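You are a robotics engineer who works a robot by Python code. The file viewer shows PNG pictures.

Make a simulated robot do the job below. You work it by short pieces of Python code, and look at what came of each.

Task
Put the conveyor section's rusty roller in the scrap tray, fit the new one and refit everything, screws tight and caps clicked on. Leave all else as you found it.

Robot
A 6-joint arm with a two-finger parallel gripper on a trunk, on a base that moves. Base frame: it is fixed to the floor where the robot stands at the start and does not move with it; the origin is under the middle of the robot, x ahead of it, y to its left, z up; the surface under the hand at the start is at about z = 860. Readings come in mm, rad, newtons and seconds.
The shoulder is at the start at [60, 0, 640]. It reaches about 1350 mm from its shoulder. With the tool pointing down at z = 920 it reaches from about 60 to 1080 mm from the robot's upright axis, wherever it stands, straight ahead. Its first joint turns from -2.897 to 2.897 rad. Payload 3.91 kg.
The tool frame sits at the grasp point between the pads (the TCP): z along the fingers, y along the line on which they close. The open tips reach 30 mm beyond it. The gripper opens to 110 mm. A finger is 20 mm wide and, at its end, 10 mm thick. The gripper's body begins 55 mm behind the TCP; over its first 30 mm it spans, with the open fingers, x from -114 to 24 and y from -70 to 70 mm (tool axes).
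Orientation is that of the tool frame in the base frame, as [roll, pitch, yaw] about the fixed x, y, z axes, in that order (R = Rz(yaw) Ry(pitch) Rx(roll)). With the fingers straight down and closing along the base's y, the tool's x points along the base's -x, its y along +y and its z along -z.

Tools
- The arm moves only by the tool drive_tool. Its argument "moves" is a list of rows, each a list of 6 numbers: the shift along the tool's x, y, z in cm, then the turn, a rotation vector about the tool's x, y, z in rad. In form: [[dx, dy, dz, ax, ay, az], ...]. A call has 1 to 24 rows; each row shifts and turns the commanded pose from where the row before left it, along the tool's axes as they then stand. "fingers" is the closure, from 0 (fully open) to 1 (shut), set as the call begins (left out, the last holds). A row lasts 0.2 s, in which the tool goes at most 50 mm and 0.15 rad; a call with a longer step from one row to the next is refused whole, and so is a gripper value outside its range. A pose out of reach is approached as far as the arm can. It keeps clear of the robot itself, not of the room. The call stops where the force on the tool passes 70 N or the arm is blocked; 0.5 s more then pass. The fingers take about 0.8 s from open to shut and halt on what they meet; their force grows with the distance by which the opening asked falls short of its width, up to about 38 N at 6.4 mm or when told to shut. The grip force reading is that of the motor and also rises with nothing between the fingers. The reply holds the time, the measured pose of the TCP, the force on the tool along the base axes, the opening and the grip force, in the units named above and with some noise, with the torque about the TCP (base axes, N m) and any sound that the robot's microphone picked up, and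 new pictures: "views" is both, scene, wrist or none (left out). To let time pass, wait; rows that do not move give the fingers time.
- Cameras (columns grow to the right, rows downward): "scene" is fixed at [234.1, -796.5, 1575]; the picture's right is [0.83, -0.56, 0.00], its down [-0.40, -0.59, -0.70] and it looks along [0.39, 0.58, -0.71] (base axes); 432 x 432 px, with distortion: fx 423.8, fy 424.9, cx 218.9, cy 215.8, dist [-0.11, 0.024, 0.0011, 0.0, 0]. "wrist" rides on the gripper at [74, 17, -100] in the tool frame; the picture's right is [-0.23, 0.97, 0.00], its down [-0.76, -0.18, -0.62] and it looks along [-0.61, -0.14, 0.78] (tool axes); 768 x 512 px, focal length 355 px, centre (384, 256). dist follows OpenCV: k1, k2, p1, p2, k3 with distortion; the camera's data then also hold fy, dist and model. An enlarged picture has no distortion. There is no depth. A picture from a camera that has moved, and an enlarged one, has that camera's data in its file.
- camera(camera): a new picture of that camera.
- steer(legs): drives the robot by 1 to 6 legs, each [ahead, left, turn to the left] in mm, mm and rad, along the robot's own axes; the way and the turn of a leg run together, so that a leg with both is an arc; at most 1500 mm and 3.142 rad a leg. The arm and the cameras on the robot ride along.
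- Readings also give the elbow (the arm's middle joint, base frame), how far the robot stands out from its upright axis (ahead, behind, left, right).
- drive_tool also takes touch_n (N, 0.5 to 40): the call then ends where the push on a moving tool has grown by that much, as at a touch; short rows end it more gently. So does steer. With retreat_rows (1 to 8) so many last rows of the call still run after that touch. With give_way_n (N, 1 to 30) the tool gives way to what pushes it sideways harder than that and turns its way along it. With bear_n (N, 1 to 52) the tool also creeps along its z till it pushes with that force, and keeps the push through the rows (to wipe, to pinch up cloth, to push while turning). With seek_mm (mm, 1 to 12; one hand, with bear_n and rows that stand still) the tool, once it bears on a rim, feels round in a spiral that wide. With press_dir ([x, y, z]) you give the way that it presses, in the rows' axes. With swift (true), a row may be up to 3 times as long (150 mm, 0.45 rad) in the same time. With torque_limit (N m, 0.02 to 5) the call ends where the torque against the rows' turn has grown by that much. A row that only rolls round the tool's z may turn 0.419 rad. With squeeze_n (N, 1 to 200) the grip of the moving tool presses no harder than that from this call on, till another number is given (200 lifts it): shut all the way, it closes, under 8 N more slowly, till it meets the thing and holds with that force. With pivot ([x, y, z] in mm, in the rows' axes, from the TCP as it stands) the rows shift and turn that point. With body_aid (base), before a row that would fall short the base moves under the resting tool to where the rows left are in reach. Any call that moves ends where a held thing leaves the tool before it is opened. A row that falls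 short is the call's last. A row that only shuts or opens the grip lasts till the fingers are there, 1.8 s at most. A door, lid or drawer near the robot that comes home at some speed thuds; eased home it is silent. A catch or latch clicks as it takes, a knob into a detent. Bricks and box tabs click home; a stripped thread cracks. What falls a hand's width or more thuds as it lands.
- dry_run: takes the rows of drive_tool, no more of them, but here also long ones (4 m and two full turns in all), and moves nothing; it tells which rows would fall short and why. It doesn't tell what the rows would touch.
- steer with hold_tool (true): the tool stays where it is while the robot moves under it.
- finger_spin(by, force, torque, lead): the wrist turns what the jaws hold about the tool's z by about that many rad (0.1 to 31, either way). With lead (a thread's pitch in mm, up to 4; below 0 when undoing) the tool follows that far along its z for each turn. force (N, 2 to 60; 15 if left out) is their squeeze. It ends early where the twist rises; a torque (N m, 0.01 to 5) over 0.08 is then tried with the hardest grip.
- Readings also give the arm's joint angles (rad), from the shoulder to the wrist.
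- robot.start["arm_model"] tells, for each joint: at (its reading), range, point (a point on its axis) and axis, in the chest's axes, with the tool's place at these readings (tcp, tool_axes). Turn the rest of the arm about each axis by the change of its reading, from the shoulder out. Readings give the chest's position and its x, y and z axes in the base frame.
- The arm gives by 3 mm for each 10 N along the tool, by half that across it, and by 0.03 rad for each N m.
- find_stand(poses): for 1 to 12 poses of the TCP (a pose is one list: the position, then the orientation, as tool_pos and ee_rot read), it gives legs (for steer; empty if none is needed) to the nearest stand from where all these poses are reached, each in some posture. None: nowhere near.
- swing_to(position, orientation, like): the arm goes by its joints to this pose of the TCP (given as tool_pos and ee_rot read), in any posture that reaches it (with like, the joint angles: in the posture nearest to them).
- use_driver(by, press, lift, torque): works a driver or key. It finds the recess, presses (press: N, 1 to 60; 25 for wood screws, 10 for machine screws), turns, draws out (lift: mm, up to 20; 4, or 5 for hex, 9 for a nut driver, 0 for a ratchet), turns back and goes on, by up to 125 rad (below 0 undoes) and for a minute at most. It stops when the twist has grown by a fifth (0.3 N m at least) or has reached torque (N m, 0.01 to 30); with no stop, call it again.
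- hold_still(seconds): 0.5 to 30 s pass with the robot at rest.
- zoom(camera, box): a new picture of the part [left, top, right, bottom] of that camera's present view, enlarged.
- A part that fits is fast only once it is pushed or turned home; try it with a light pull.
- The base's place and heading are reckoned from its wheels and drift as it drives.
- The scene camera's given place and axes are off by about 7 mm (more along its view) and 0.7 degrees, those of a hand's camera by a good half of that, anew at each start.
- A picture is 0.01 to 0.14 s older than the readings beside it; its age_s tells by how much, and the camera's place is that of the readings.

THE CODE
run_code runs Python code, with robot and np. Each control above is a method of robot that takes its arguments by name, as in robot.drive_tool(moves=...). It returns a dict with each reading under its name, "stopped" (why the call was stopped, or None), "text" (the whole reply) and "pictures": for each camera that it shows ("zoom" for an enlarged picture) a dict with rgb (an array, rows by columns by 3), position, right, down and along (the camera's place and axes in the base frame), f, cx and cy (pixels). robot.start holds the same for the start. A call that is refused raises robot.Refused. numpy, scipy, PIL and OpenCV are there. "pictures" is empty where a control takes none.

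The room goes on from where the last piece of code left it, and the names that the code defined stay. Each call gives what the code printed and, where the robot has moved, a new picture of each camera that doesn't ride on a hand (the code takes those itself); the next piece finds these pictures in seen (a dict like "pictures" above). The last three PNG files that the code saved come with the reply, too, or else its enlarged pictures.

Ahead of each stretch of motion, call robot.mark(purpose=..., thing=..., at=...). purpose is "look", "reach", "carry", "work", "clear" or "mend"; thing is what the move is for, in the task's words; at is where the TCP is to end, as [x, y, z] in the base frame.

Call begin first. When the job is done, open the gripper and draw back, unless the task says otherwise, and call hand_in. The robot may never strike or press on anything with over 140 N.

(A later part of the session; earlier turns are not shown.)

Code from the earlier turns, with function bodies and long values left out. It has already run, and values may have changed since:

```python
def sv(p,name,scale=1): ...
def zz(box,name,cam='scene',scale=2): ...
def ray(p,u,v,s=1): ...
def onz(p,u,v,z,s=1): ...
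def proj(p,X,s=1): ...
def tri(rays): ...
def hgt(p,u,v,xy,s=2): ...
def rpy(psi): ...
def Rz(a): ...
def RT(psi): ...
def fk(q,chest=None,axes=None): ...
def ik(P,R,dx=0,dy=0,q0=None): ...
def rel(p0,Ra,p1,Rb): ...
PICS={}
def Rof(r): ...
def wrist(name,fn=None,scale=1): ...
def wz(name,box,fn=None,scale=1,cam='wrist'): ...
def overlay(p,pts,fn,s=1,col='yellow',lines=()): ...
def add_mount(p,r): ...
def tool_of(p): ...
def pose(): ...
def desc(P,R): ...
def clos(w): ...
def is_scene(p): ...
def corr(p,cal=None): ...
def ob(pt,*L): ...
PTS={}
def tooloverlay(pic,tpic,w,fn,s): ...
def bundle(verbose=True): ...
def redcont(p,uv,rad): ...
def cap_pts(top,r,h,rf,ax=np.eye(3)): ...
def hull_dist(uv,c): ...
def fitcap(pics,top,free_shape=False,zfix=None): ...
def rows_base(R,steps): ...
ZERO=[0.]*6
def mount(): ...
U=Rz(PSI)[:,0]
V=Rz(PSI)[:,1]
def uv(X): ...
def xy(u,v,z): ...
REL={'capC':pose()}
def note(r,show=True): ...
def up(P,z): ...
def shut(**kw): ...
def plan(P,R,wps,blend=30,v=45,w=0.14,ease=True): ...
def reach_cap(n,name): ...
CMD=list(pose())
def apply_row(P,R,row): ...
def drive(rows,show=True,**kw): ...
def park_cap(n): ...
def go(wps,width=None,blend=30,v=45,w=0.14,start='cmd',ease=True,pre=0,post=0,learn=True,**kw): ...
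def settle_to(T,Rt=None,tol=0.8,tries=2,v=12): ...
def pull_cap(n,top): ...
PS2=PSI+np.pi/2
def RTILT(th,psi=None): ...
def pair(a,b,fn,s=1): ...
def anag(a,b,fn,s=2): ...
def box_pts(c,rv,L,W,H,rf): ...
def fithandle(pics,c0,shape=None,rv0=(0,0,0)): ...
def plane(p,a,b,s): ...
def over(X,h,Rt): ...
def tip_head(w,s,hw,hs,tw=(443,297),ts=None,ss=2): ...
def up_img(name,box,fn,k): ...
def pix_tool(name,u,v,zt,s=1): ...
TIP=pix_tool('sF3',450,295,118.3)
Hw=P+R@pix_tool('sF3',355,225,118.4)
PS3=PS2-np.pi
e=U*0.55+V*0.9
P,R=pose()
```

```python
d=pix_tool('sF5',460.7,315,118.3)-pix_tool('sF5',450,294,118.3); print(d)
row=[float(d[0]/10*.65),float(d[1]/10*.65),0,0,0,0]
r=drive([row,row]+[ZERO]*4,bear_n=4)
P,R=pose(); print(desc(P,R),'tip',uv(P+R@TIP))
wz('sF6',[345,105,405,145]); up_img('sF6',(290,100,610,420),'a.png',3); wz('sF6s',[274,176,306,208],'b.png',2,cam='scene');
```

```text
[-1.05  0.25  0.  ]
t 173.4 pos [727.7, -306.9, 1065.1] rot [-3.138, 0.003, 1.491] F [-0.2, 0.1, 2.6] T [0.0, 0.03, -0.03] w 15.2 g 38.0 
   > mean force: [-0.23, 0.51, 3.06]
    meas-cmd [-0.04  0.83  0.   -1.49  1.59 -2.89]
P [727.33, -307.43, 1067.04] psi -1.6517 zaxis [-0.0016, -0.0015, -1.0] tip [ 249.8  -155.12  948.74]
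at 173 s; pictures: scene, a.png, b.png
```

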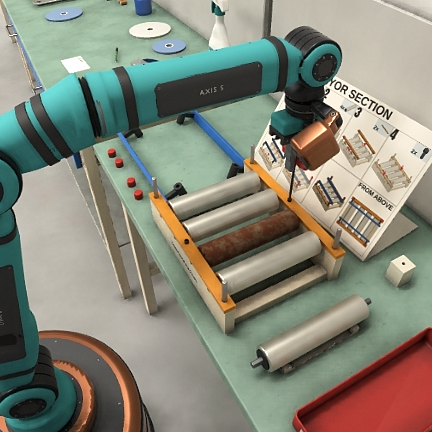

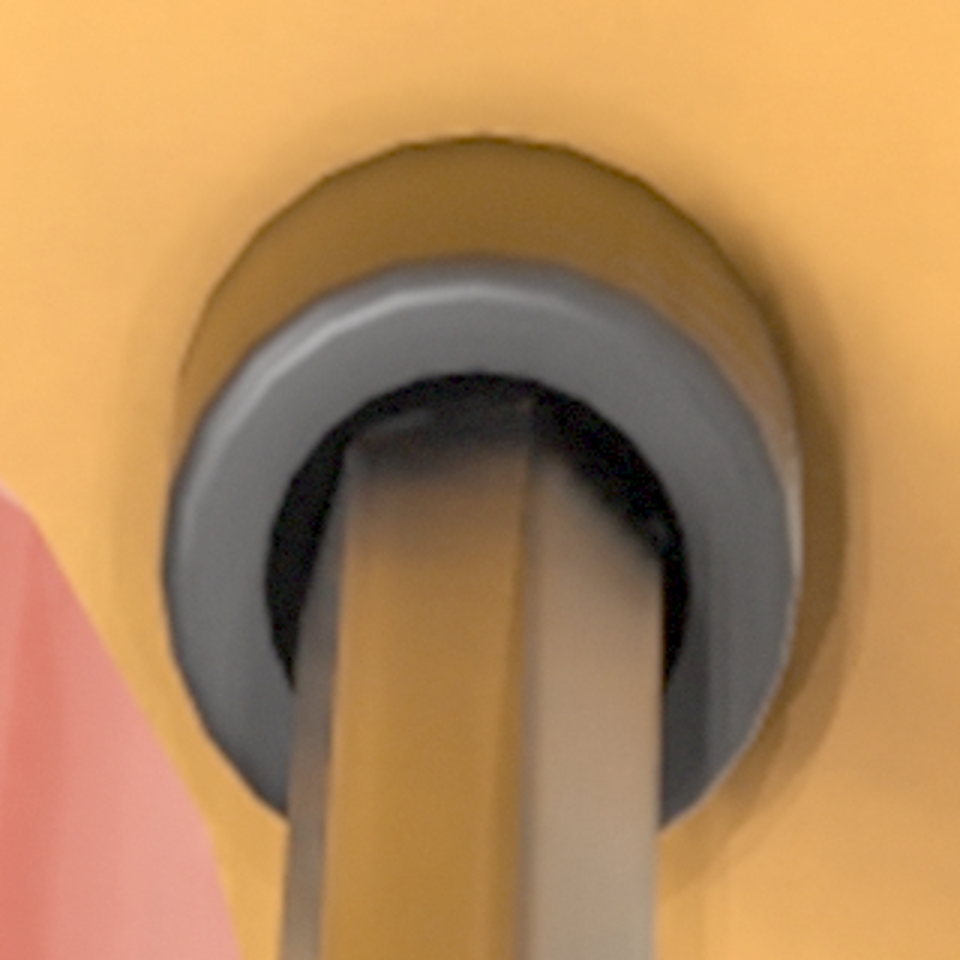

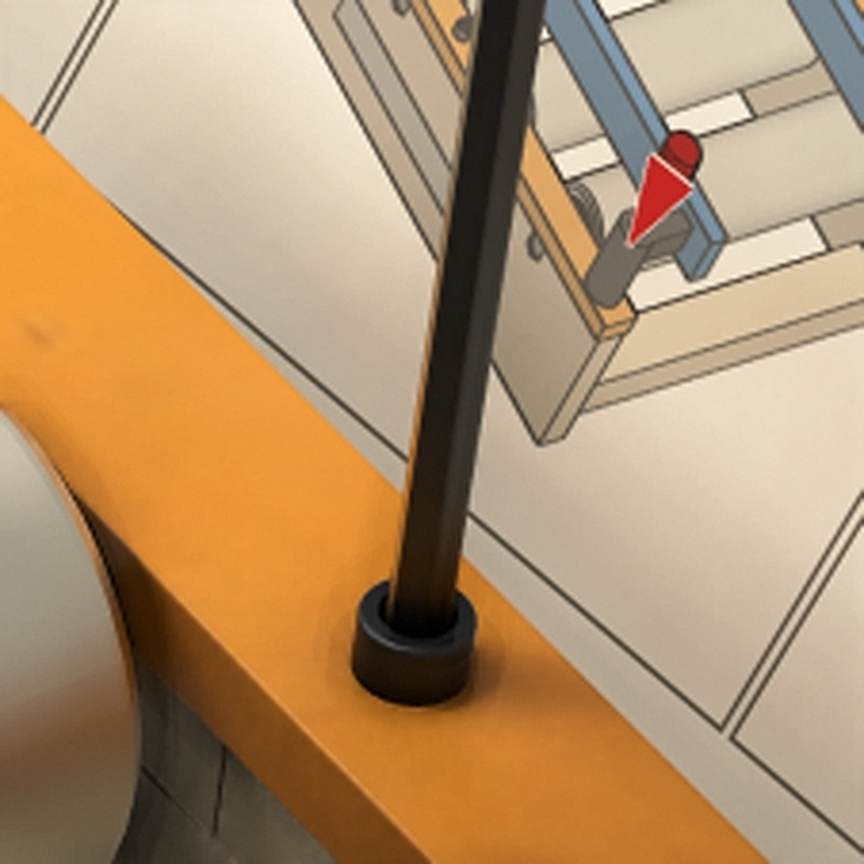

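```python
def rz(a): return [0,0,0,0,0,float(a)]
r=drive([ZERO,ZERO,rz(.03),rz(-.03),rz(-.03),ZERO,ZERO],bear_n=10)
P,R=pose(); print(desc(P,R),'tip',uv(P+R@TIP))
wz('sF7',[345,105,405,145]); up_img('sF7',(290,100,610,420),'a.png',3); wz('sF7s',[274,176,306,208],'b.png',2,cam='scene');
```

```text
t 175.4 pos [727.3, -306.9, 1065.0] rot [-3.142, 0.002, 1.517] F [-0.3, 0.8, 8.0] T [0.11, -0.05, -0.03] w 15.2 g 37.3 
   > mean force: [-0.74, 0.42, 9.06]
    meas-cmd [-0.31  1.58  0.   -0.2  -1.51 -6.32]
P [727.07, -306.69, 1066.48] psi -1.6251 zaxis [0.0015, -0.0002, -1.0] tip [ 249.82 -154.23  948.18]
at 175 s; pictures: scene, a.png, b.png
```

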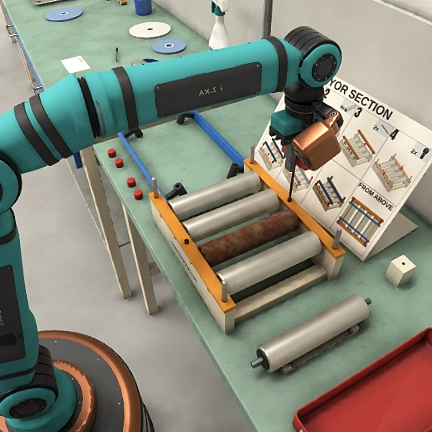

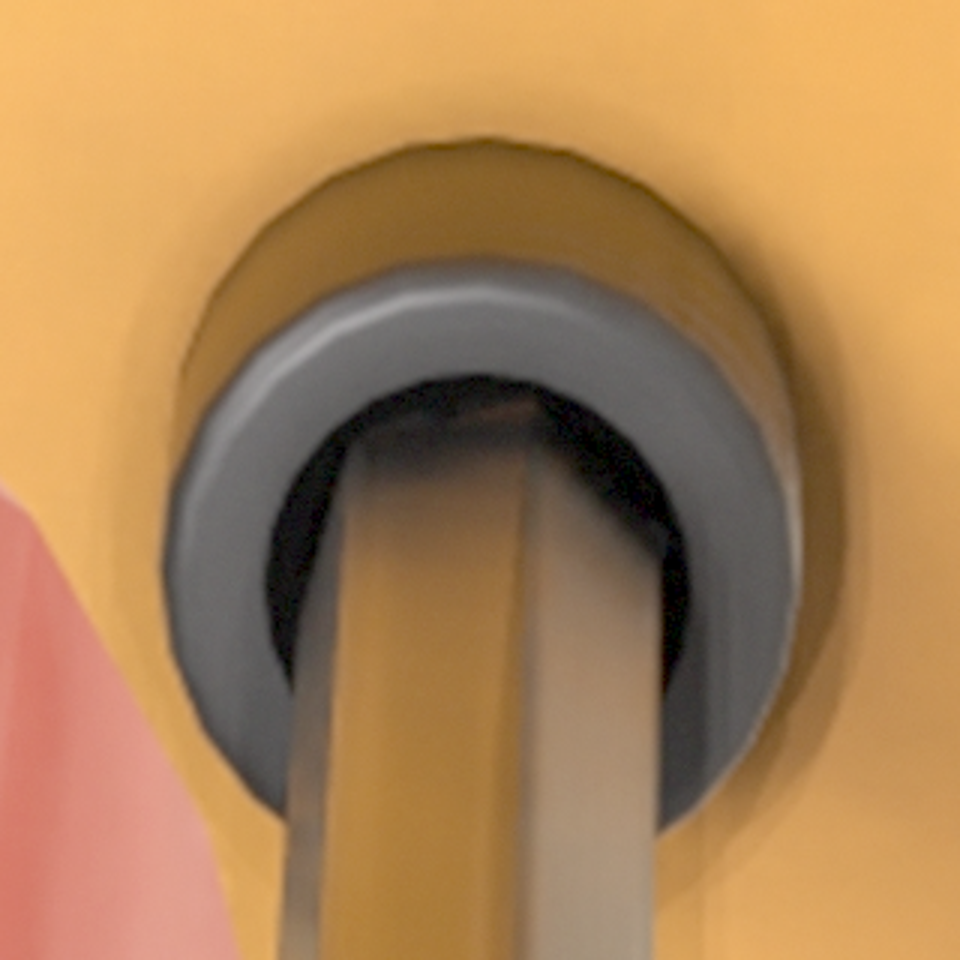

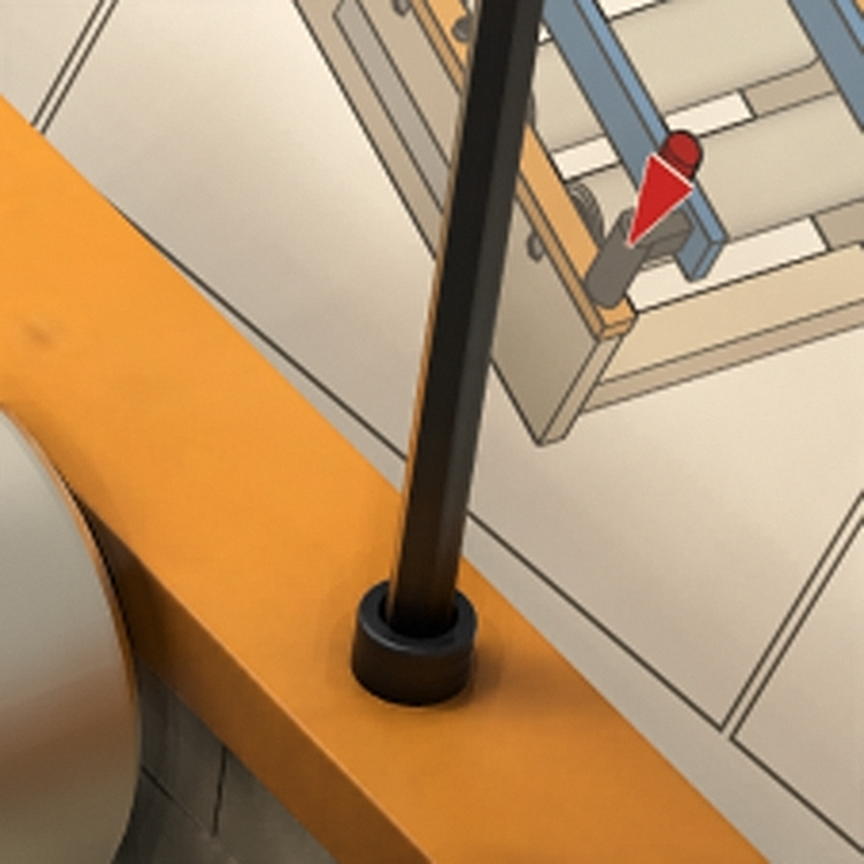

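```python
def turn(a,step,**kw):
    n=int(np.ceil(abs(a)/step)); rows=[rz(a/n)]*n
    for i in range(0,n,24):
        r=note(robot.drive_tool(moves=rows[i:i+24],pivot=TIP.tolist(),**kw))
        if r['stopped']: break
    CMD[0],CMD[1]=pose(); P,R=pose(); print(desc(P,R),'tip',uv(P+R@TIP)); return r
r=turn(-1.1,0.046,bear_n=10,torque_limit=0.3)
wz('sF8',[345,105,405,145]); up_img('sF8',(290,100,610,420),'a.png',3); wz('sF8s',[274,176,306,208],'b.png',2,cam='scene');
```

```text
t 180.6 pos [725.7, -305.8, 1063.7] rot [-3.135, 0.004, 2.615] F [0.0, -0.2, 11.1] T [-0.07, 0.02, 0.0] w 15.2 g 37.7 
P [726.83, -305.82, 1063.78] psi -0.5272 zaxis [0.0021, -0.007, -1.0] tip [ 249.49 -154.81  945.48]
at 181 s; pictures: scene, a.png, b.png
```

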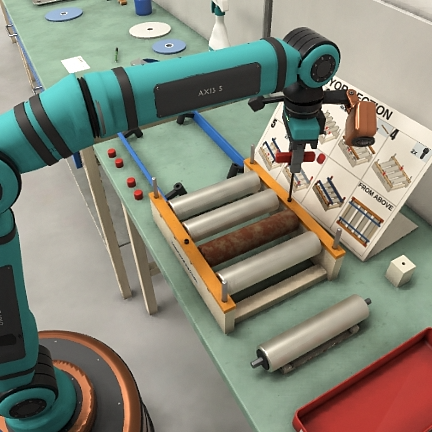

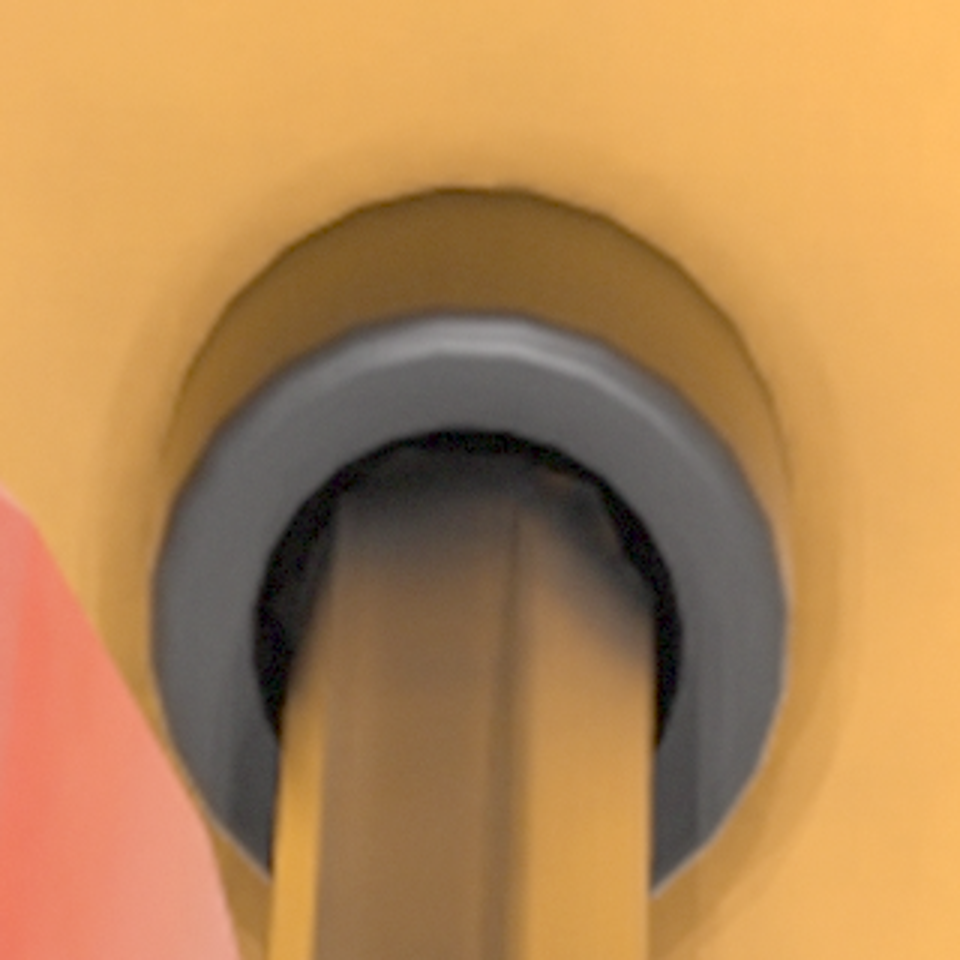

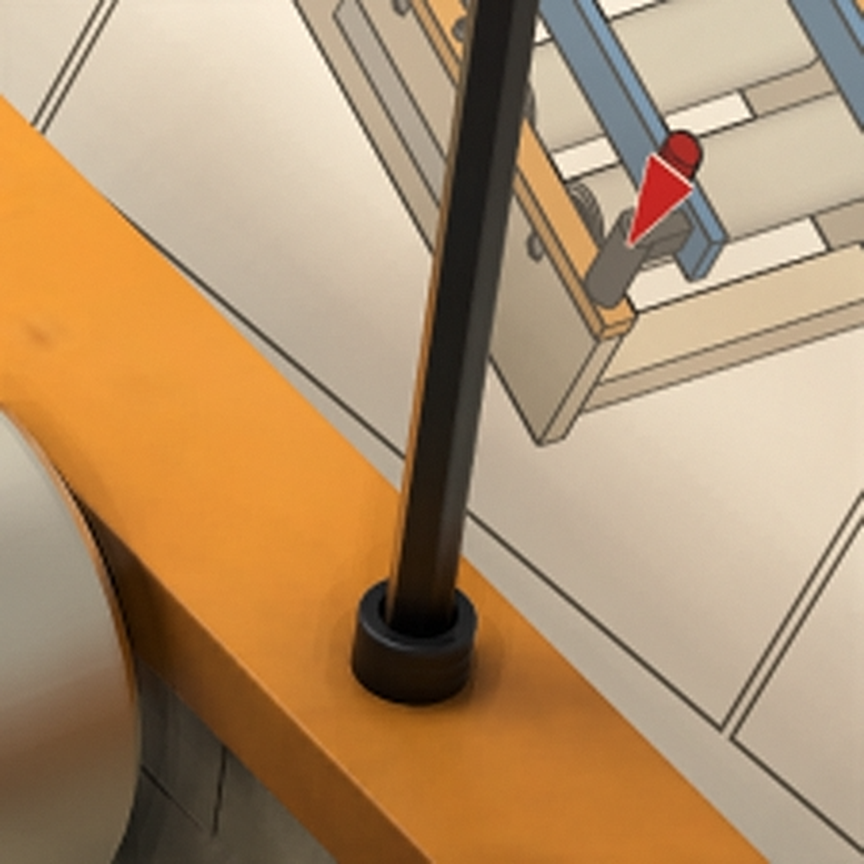

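```python
r=turn(-0.35,0.07,bear_n=10,torque_limit=1.5)
wz('sF9s',[274,176,306,208],cam='scene')
if not r['stopped']:
    r=turn(-1.67,0.21,bear_n=10,torque_limit=1.5)
wz('sF10',[345,105,405,145]); up_img('sF10',(290,100,610,420),'a.png',2); wz('sF10s',[274,176,306,208],cam='scene'); anag('sF7s','sF10s','b.png')
```

```text
t 182.1 pos [725.5, -306.0, 1063.8] rot [-3.136, 0.002, 2.964] F [-0.7, -1.8, 8.6] T [-0.07, 0.06, 0.02] w 15.2 g 37.9 
P [726.69, -305.77, 1064.4] psi -0.1766 zaxis [0.0023, -0.0047, -1.0] tip [ 249.45 -154.7   946.1 ]
t 184.2 pos [725.5, -306.1, 1064.0] rot [-3.139, -0.004, -1.643] F [0.9, 0.4, 9.6] T [-0.08, 0.01, 0.01] w 15.2 g 37.6 
P [725.9, -306.04, 1064.34] psi 1.4993 zaxis [0.0007, -0.0024, -1.0] tip [ 249.39 -154.85  946.04]
at 184 s; pictures: scene, a.png, b.png
```

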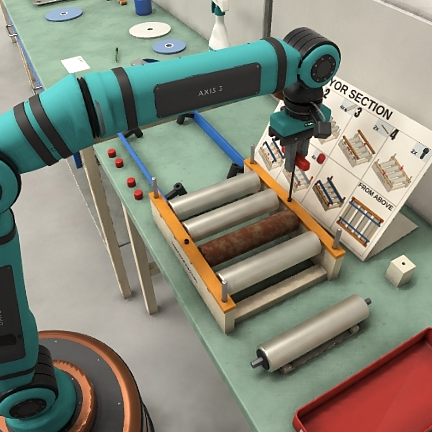

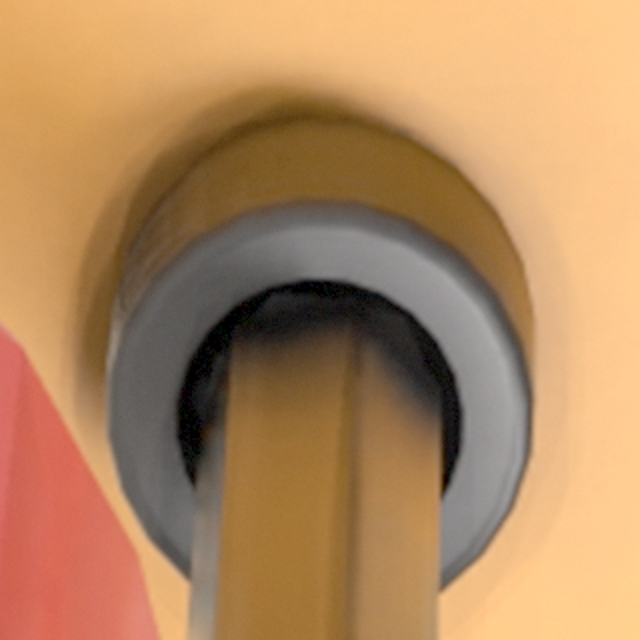

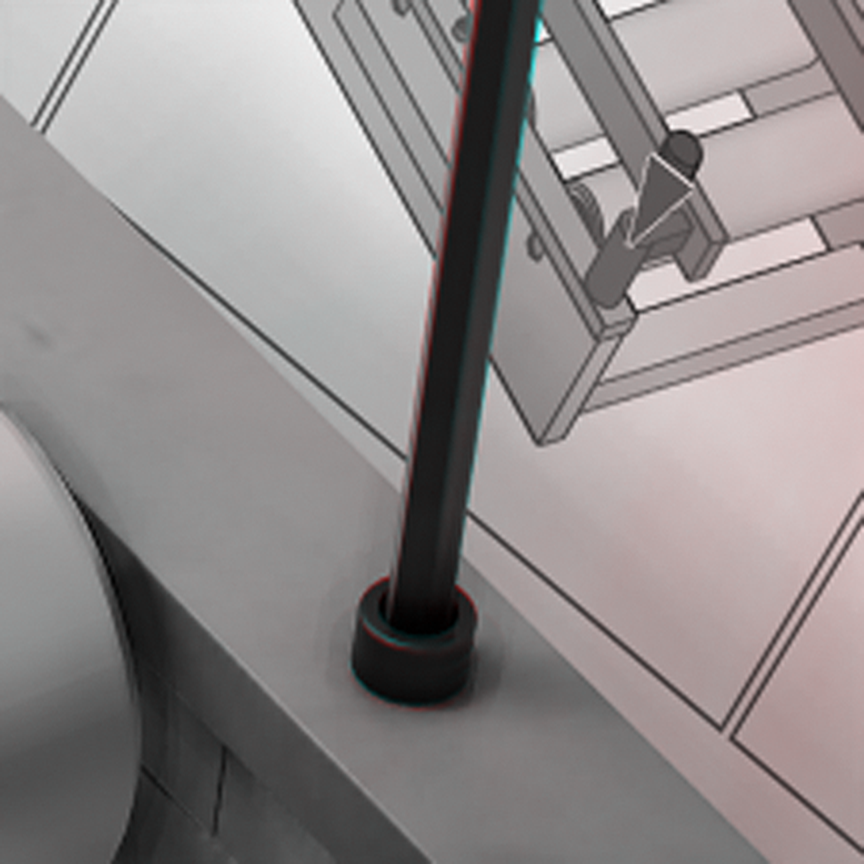

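```python
SF=xy(249.4,-154.8,949.3)
P,R=pose(); CMD[0]=P+[0,0,-2.5]; CMD[1]=R
psiN=PS2-2*np.pi/3
T=over(xy(-0.8,-153.9,949),6,RT(psiN))
robot.mark(purpose='carry',thing='hex key to the near screw',at=T.tolist())
r=go([(up(P,1078),RT(PS2),12),(up(P,1098),RT(PS2-.1),25),(up(T,1098),RT(psiN)),(T,None,15)],blend=15,v=40,w=0.145,post=1)
wz('sN1',[345,105,405,145]); up_img('sN1',(290,40,610,360),'a.png',3); wz('sN1s',[172,218,204,250],'b.png',2,cam='scene');
P,R=pose(); print('tip',uv(P+R@TIP))
```

```text
t 188.9 pos [476.9, -285.1, 1073.0] rot [-3.136, 0.001, 2.54] F [-0.4, -0.7, -0.5] T [0.0, 0.02, 0.03] w 15.2 g 37.9 
    meas-cmd [ 2.23  2.2  -0.15 -5.74  1.42  1.48]
  rows 21 P [479.86, -284.08, 1073.15] psi -0.6001 zaxis [-0.0014, -0.0057, -1.0] uv [   1.87 -151.39 1073.15]
tip [   1.14 -152.22  954.85]
at 189 s; pictures: scene, a.png, b.png
```

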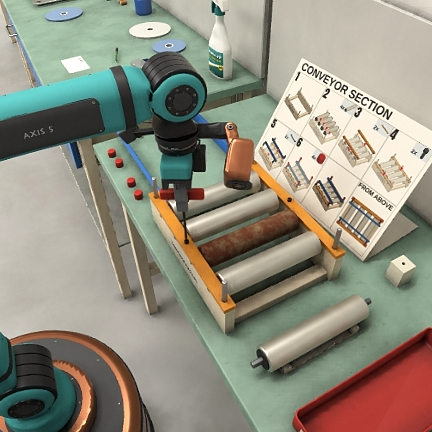

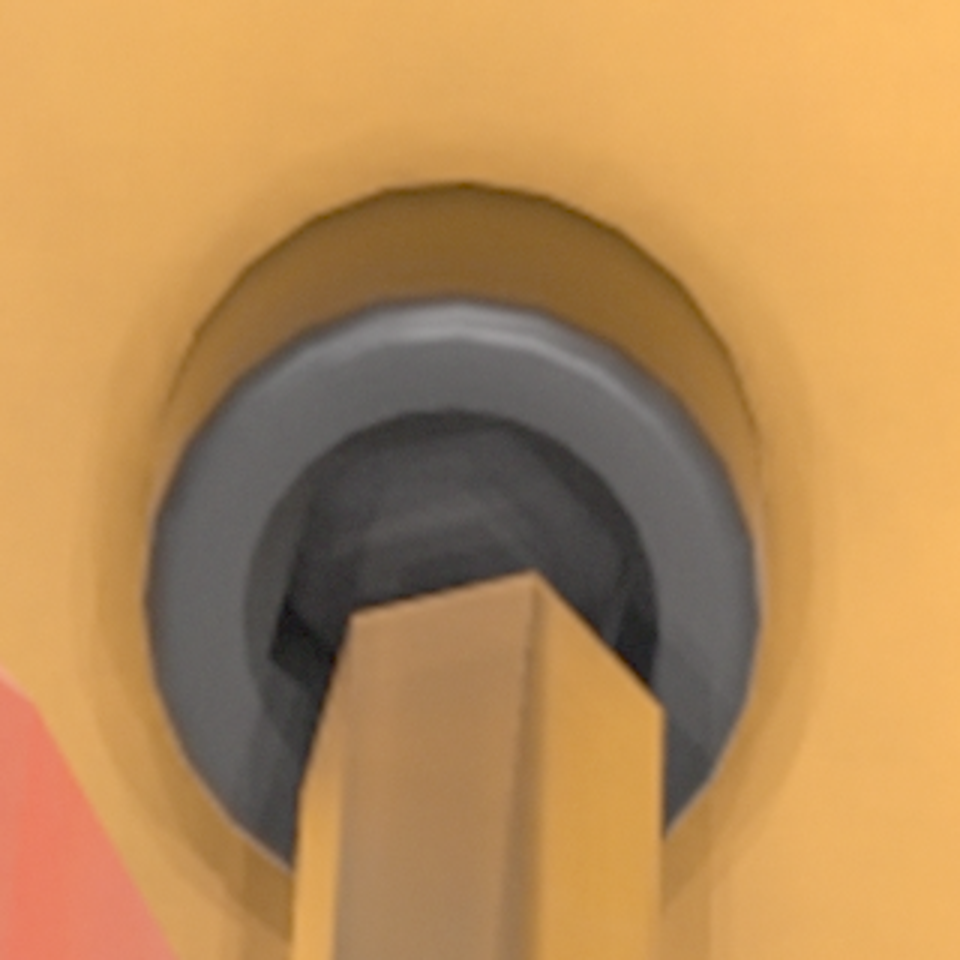

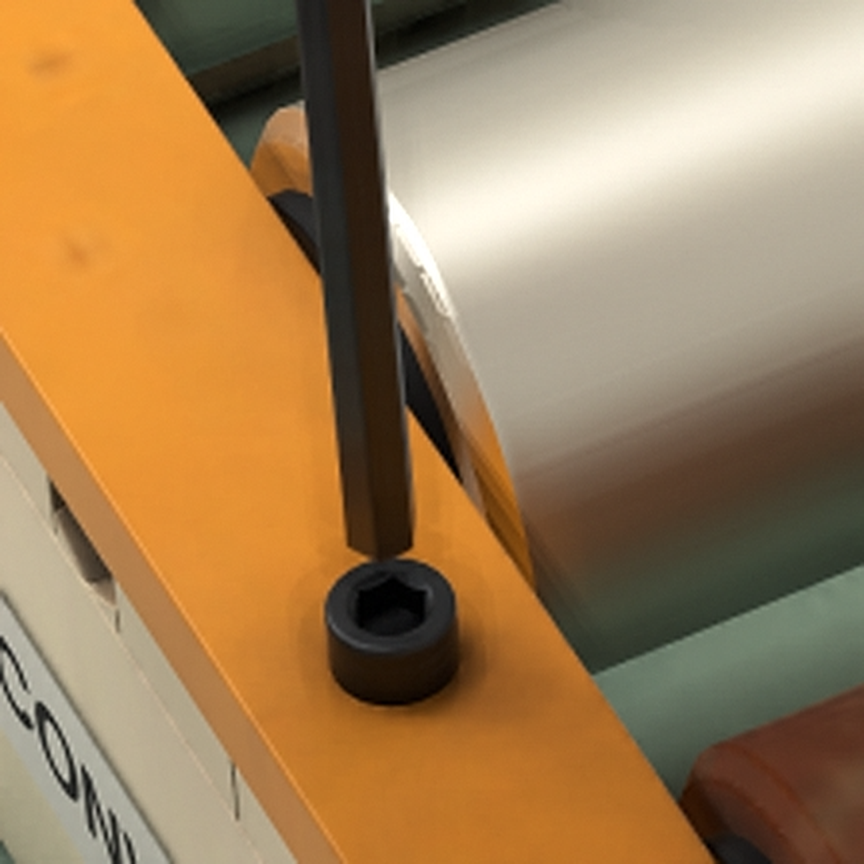

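```python
H,Tp=tip_head('sN1','sN1s',(441,244),(391,606),tw=(450.7,292),ts=(380,533))
h=Tp[2]-H[2]
d=pix_tool('sN1',441,244,118.3+h)-pix_tool('sN1',450.7,292,118.3); print(d)
robot.mark(purpose='work',thing='set hex key into near screw',at=(pose()[0]+[0,0,-9]).tolist())
e=(H-Tp)*[.8,.8,0]
r=drive(rows_base(CMD[1],[e+[0,0,-2],[0,0,-1.5]]+[[0,0,-.8]]*10),touch_n=4)
P,R=pose(); print(desc(P,R),'tip',uv(P+R@TIP))
wz('sN2',[345,105,405,145]); up_img('sN2',(290,100,610,420),'a.png',3); wz('sN2s',[172,218,204,250],'b.png',2,cam='scene');
```

```text
head [   0.29 -152.76  947.02] [0.62 0.62] tip [   0.37 -152.08  954.47] [0.77 0.77] tip in tool [  1.2   -0.69 118.68] head-tip (uv) [-0.08 -0.68 -7.45]
[-0.12 -0.65  7.45]
t 191.1 pos [478.4, -287.0, 1065.7] rot [-3.132, 0.001, 2.541] F [0.0, 0.6, 0.6] T [0.01, 0.03, -0.01] w 15.2 g 37.4 STOP
   > stopped in row 9: the force on the tool changed by as much as was asked; the commanded pose now lies on the row's line, as far along as the tool got
    meas-cmd [-0.08  0.76  0.   -6.46  3.04  2.01]
P [478.22, -285.28, 1066.34] psi -0.5994 zaxis [-0.0032, -0.0071, -1.0] tip [  -0.6  -153.74  948.04]
at 191 s; pictures: scene, a.png, b.png
```

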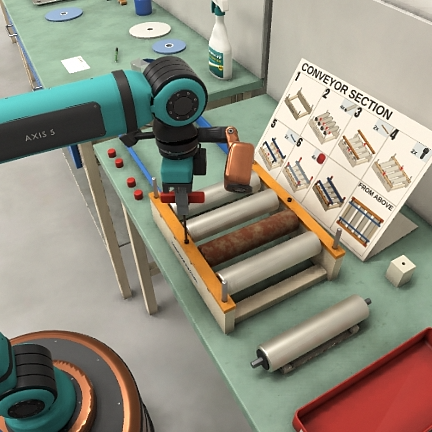

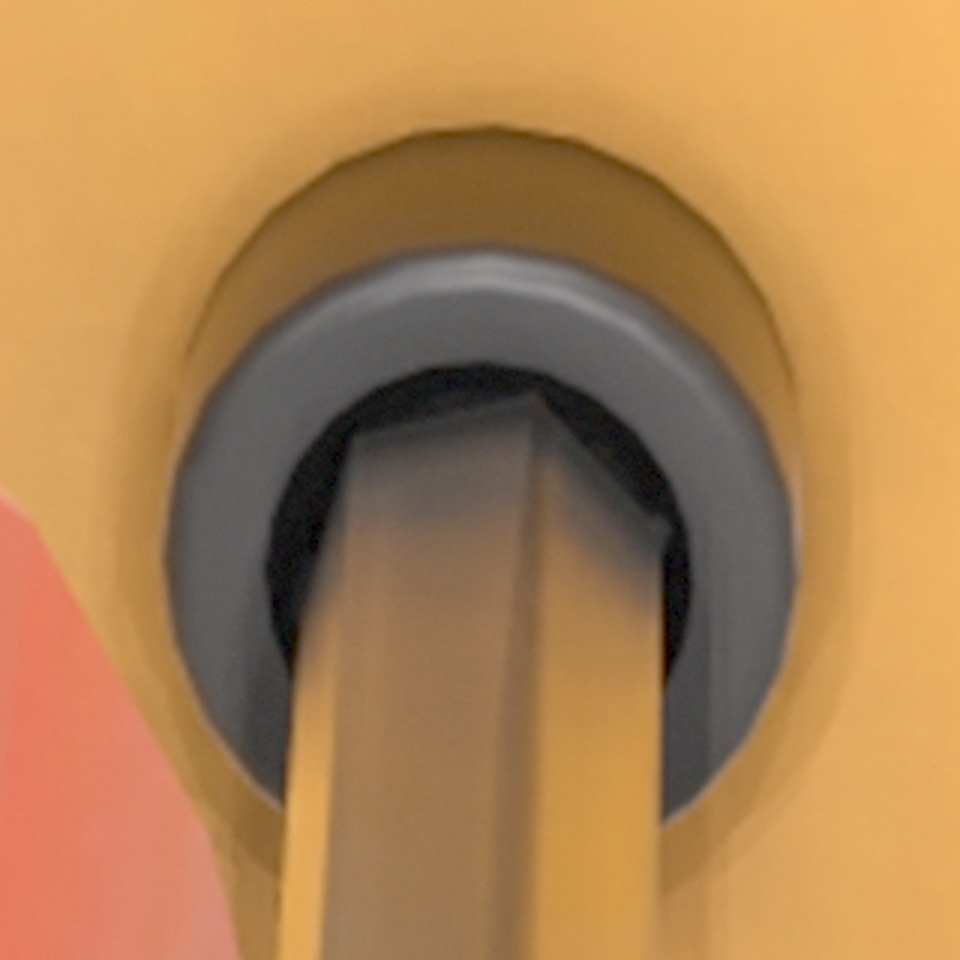

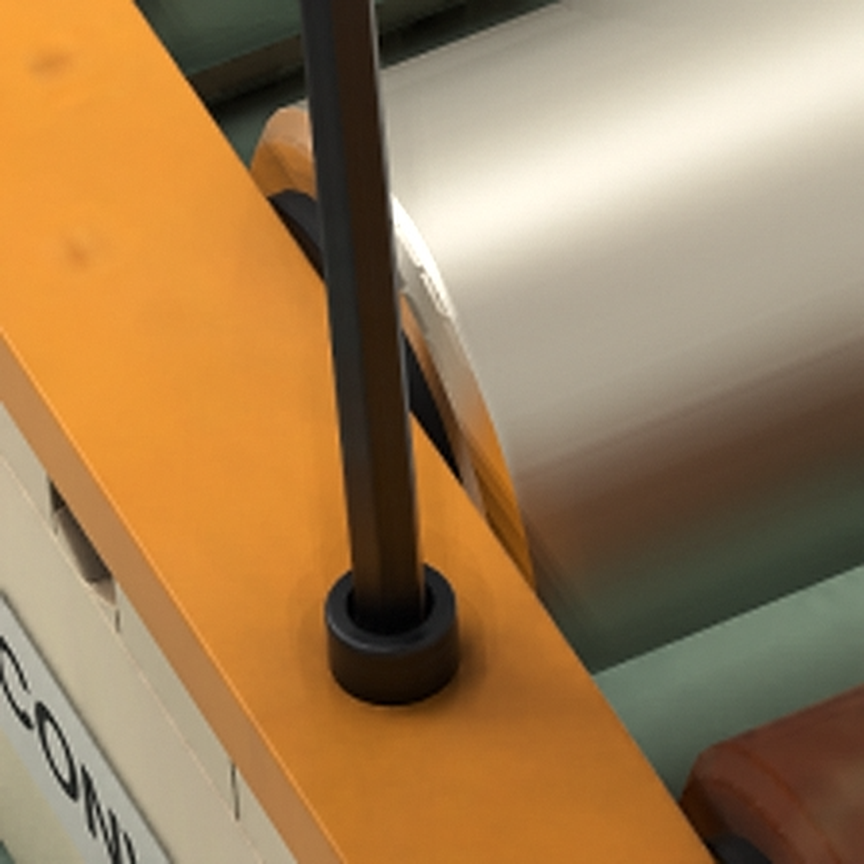

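```python
robot.mark(purpose='work',thing='loosen near screw',at=(pose()[0]+[0,0,-3]).tolist())
r=turn(-1.1,0.046,bear_n=10,torque_limit=0.12)
wz('sN3',[345,105,405,145]); up_img('sN3',(290,100,610,420),'a.png',2); wz('sN3s',[172,218,204,250],cam='scene'); anag('sN2s','sN3s','b.png')
```

```text
t 196.4 pos [477.4, -287.2, 1063.3] rot [3.14, 0.001, -2.645] F [-0.6, -0.7, 7.3] T [-0.01, 0.05, 0.0] w 15.2 g 38.2 
P [477.65, -287.48, 1064.46] psi 0.4989 zaxis [-0.0029, 0.0034, -1.0] tip [  -0.6  -155.18  946.16]
at 196 s; pictures: scene, a.png, b.png
```

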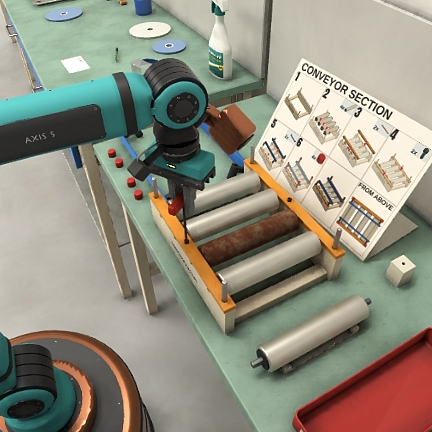

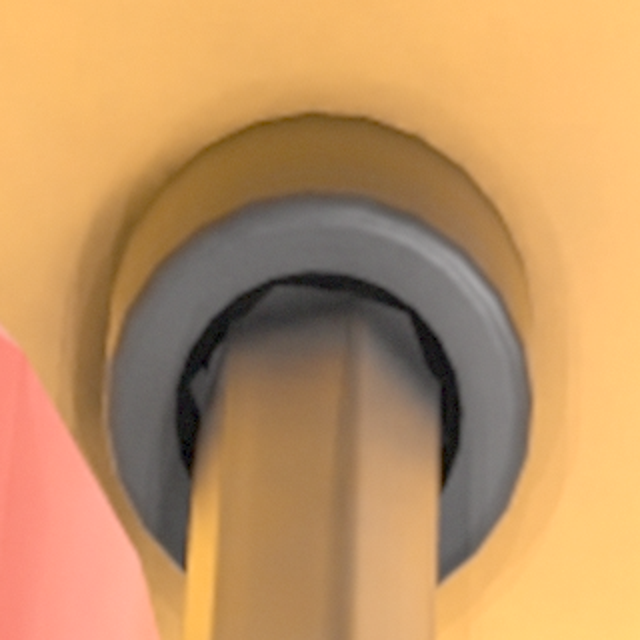

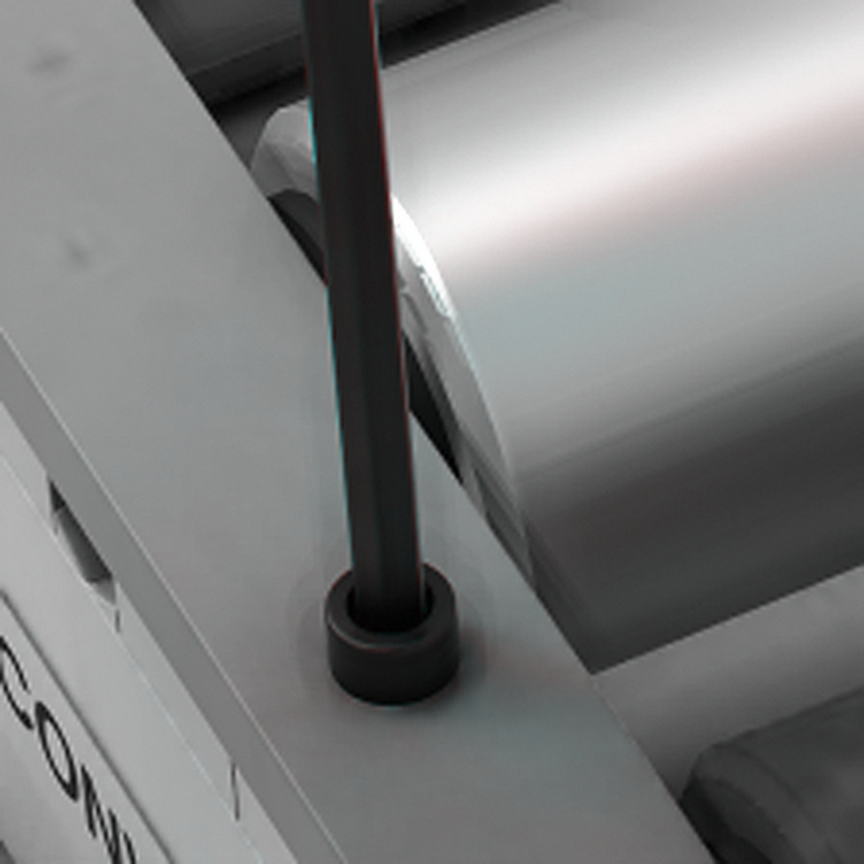

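```python
r=turn(-1.345,0.17,bear_n=10,torque_limit=1.0)
wz('sN4s',[172,218,204,250],cam='scene'); anag('sN2s','sN4s','c.png')
SN=xy(-0.6,-154.4,948.8)
P,R=pose(); CMD[0]=P+[0,0,-2.5]; CMD[1]=R
PK=PS2+0.35
HOLE=PTS['hole'].copy()
T=over(HOLE,9,RT(PK))
robot.mark(purpose='carry',thing='hex key back to its stand',at=over(HOLE,-48,RT(PK)).tolist())
r=go([(up(P,1078),None,12),(up(P,1100),RT(PK),25),(xy(200,-392,1135),RT(PK)),(xy(300,-394,1125),RT(PK)),(up(T,1080),RT(PK)),(T,None,18)],blend=25,v=42,post=1)
wz('kb1',[345,105,405,145],'a.png'); wz('kb1s',[392,245,424,277],'b.png',2,cam='scene');
P,R=pose(); print('tip',uv(P+R@TIP),'hole',uv(HOLE))
```

```text
t 198.5 pos [476.2, -286.9, 1063.4] rot [-3.136, 0.001, -1.296] F [-0.3, 0.9, 12.0] T [0.05, 0.01, 0.0] w 15.2 g 37.8 
P [476.75, -286.37, 1064.28] psi 1.8451 zaxis [0.0027, 0.0038, -1.0] tip [  -0.22 -153.73  945.98]
t 202.7 pos [825.9, -556.7, 1035.6] rot [3.137, -0.003, -1.296] F [-0.7, -0.1, -0.3] T [0.01, 0.02, -0.01] w 15.2 g 38.2 
    meas-cmd [-0.92 -1.32  0.04 -4.46  7.07  3.48]
  rows 20 P [826.08, -555.91, 1036.19] psi 1.8463 zaxis [-0.0071, -0.0045, -1.0] uv [ 368.21 -395.42 1036.19]
tip [ 367.97 -396.29  917.89] hole [ 369.58 -394.31  908.85]
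at 203 s; pictures: scene, c.png, a.png, b.png
```

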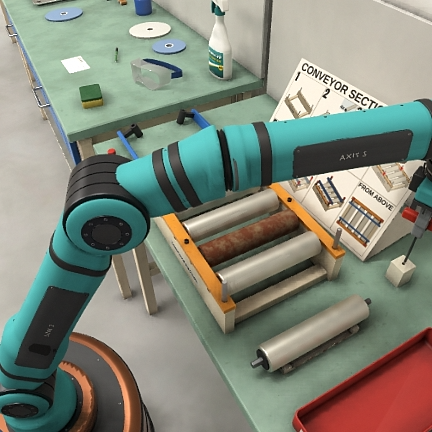

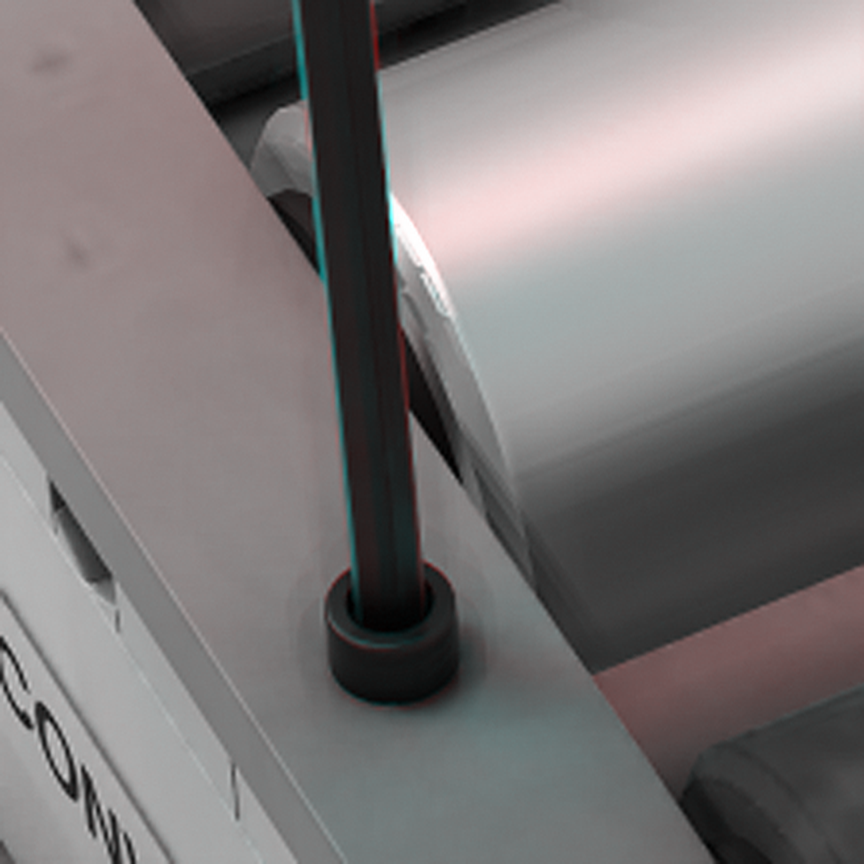

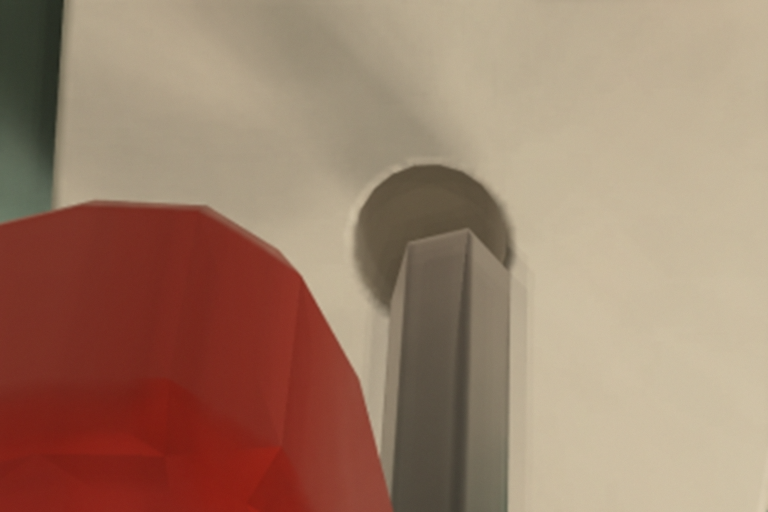

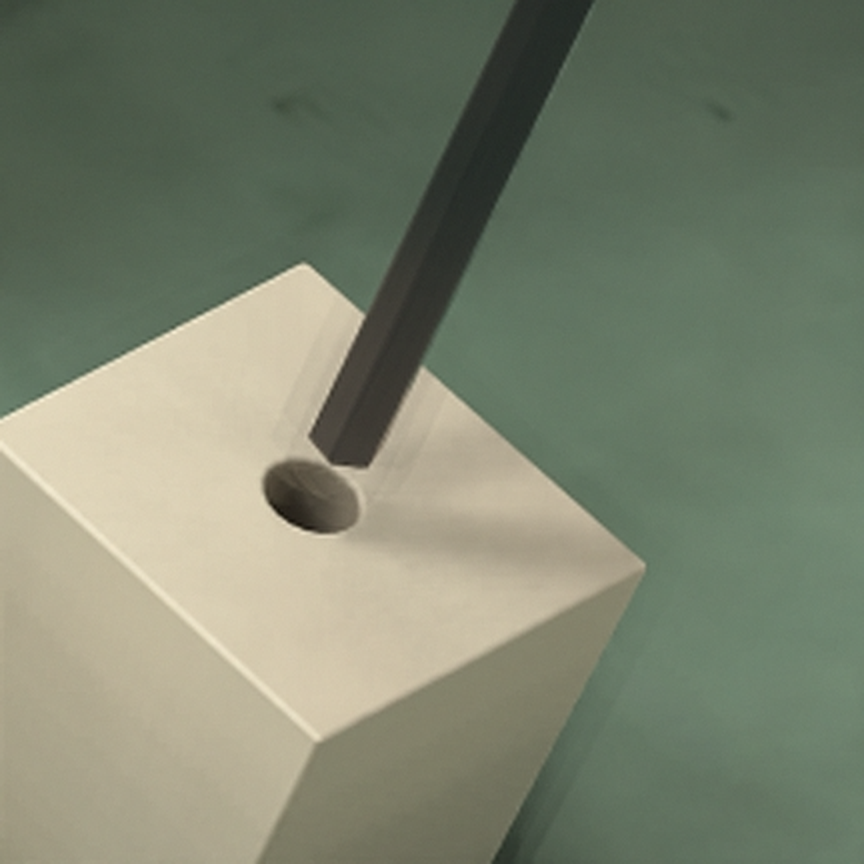

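```python
H,Tp=tip_head('kb1','kb1s',(433,244),(312,497),tw=(450.5,290),ts=(346,440))
e=(H-Tp)*[.9,.9,0]
r=drive(rows_base(CMD[1],[e+[0,0,-3]]+[[0,0,-2]]*5),touch_n=3)
P,R=pose(); print(desc(P,R),'tip',uv(P+R@TIP))
wz('kb2',[345,105,405,145],'a.png'); wz('kb2s',[392,245,424,277],'b.png',2,cam='scene');
```

```text
head [ 368.78 -395.3   909.53] [0.48 0.48] tip [ 367.93 -396.12  918.14] [0.46 0.46] tip in tool [  0.29  -0.44 118.05] head-tip (uv) [ 0.84  0.82 -8.62]
t 204.5 pos [827.6, -554.8, 1021.2] rot [3.136, -0.003, -1.297] F [-0.5, 0.9, -0.3] T [-0.03, 0.05, 0.0] w 15.2 g 37.9 
    meas-cmd [ 0.5   0.88 -0.96 -3.78  6.6   2.44]
P [827.99, -553.49, 1022.2] psi 1.8457 zaxis [-0.0074, -0.0043, -1.0] tip [ 369.65 -393.72  903.91]
at 205 s; pictures: scene, a.png, b.png
```

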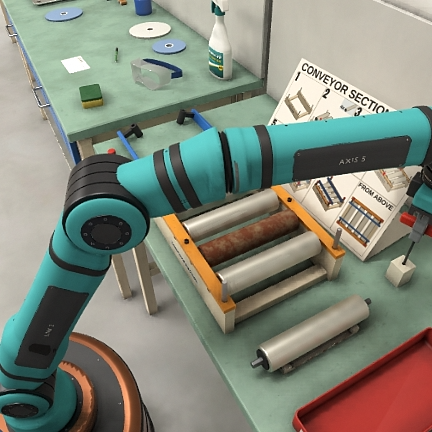

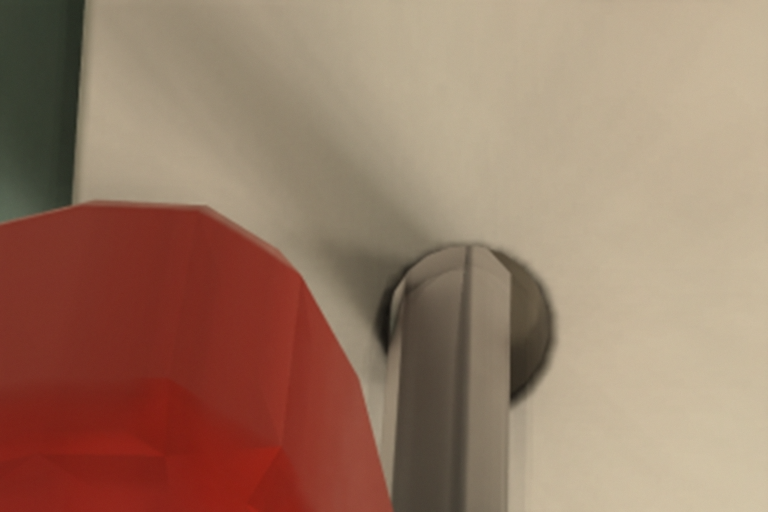

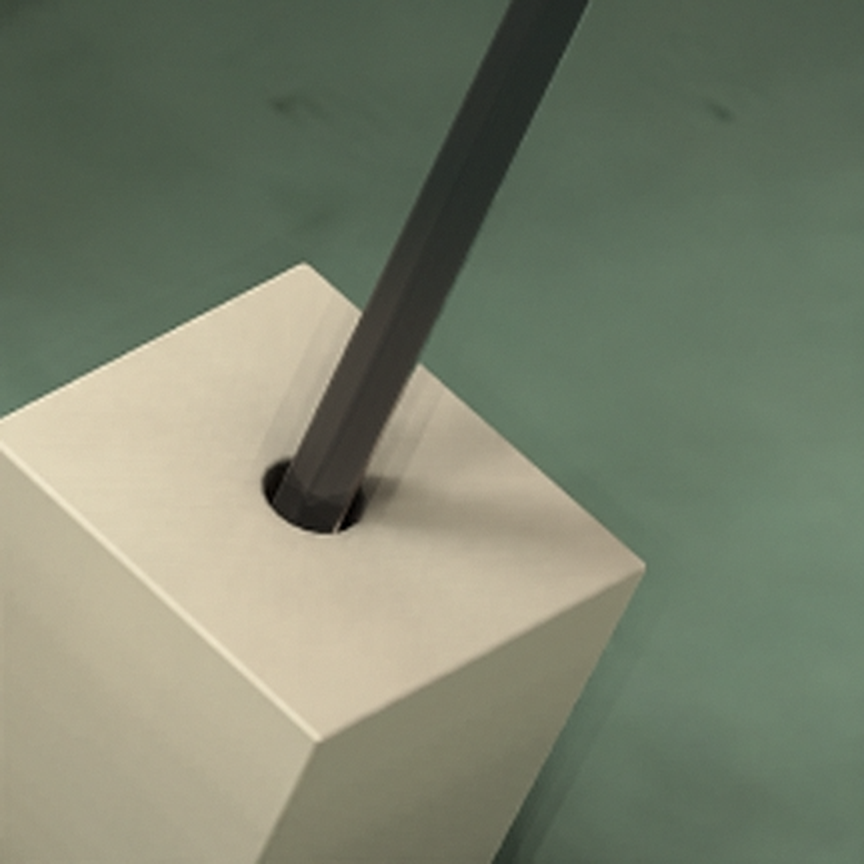

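```python
P,R=pose()
r=drive(rows_base(CMD[1],[[-.5,-.8,-5]]+[[0,0,-5]]*6+[[0,0,-2]]*2+[[0,0,-1.2]]*5),touch_n=2.5)
REL['key']=pose(); print(desc(*REL['key']),uv(REL['key'][0]))
wz('kb3s',[360,210,432,292],'a.png',2,cam='scene');
```

```text
t 207.2 pos [824.8, -556.6, 982.7] rot [3.137, 0.003, -1.298] F [0.2, 0.9, -0.6] T [0.23, -0.01, 0.0] w 15.2 g 37.5 STOP
   > stopped in row 11: the force on the tool changed by as much as was asked; the commanded pose now lies on the row's line, as far along as the tool got
    meas-cmd [ 0.19 -2.11  0.    1.35  6.42  1.43]
P [827.18, -557.27, 983.59] psi 1.8446 zaxis [-0.0073, 0.0008, -1.0] [ 369.42 -396.69  983.59]
at 207 s; pictures: scene, a.png
```

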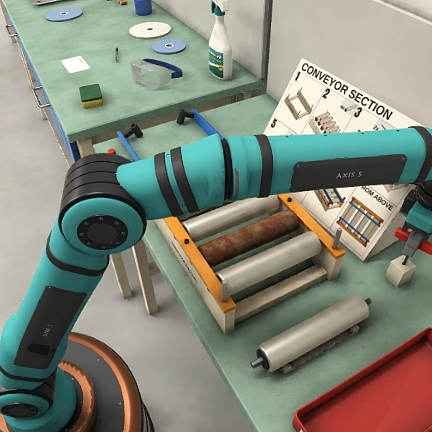

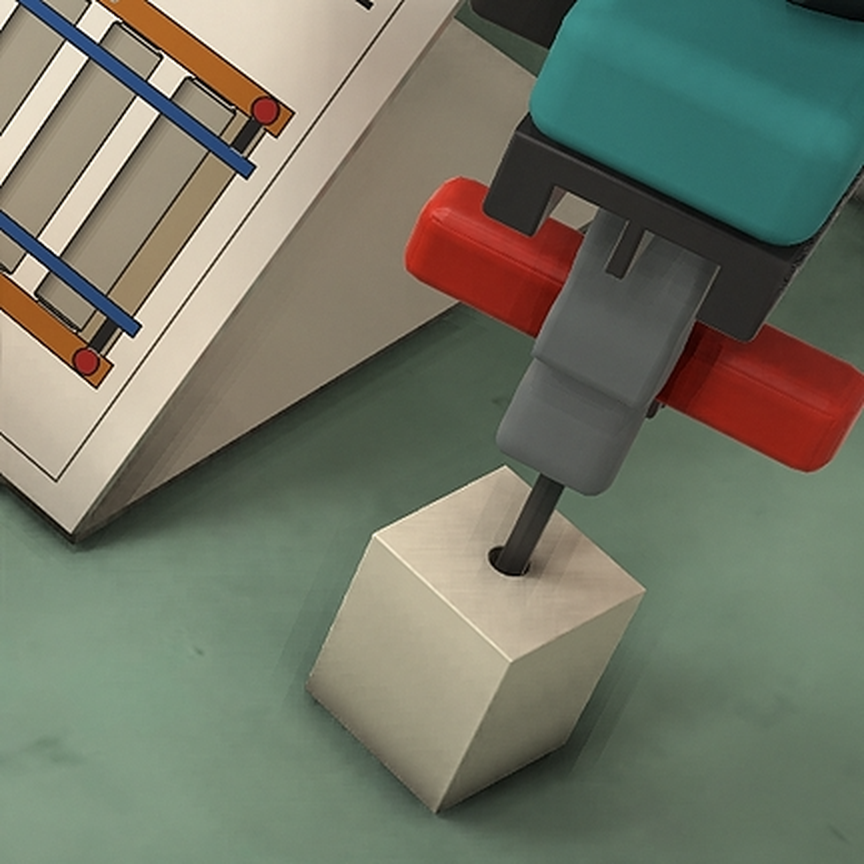

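```python
P,R=pose()
PSP=0.55
T=up(SF,974)
robot.mark(purpose='reach',thing='far screw head',at=T.tolist())
r=go([(up(P,1035),None,30),(xy(310,-340,1065),RT(PK-.25)),(up(T,1040),RT(PSP)),(up(T,986),None,22)],width=28,pre=1,blend=30,post=1)
wz('f1',[320,130,440,210],'a.png',1.5); wz('keyback',[360,210,432,292],'b.png',1.5,cam='scene'); wz('f1s',[270,170,310,210],'c.png',1.5,cam='scene');
```

```text
t 211.5 pos [725.6, -305.7, 984.5] rot [-3.141, -0.007, -2.597] F [0.5, 0.3, -0.6] T [-0.02, 0.01, 0.02] w 28.2 g 0.2 
    meas-cmd [-0.49  1.24 -2.17 -3.85  5.22 -4.45]
  rows 19 P [725.89, -305.52, 983.83] psi 0.5455 zaxis [-0.0052, -0.0038, -1.0] uv [ 248.81 -153.6   983.83]
at 212 s; pictures: scene, a.png, b.png, c.png
```

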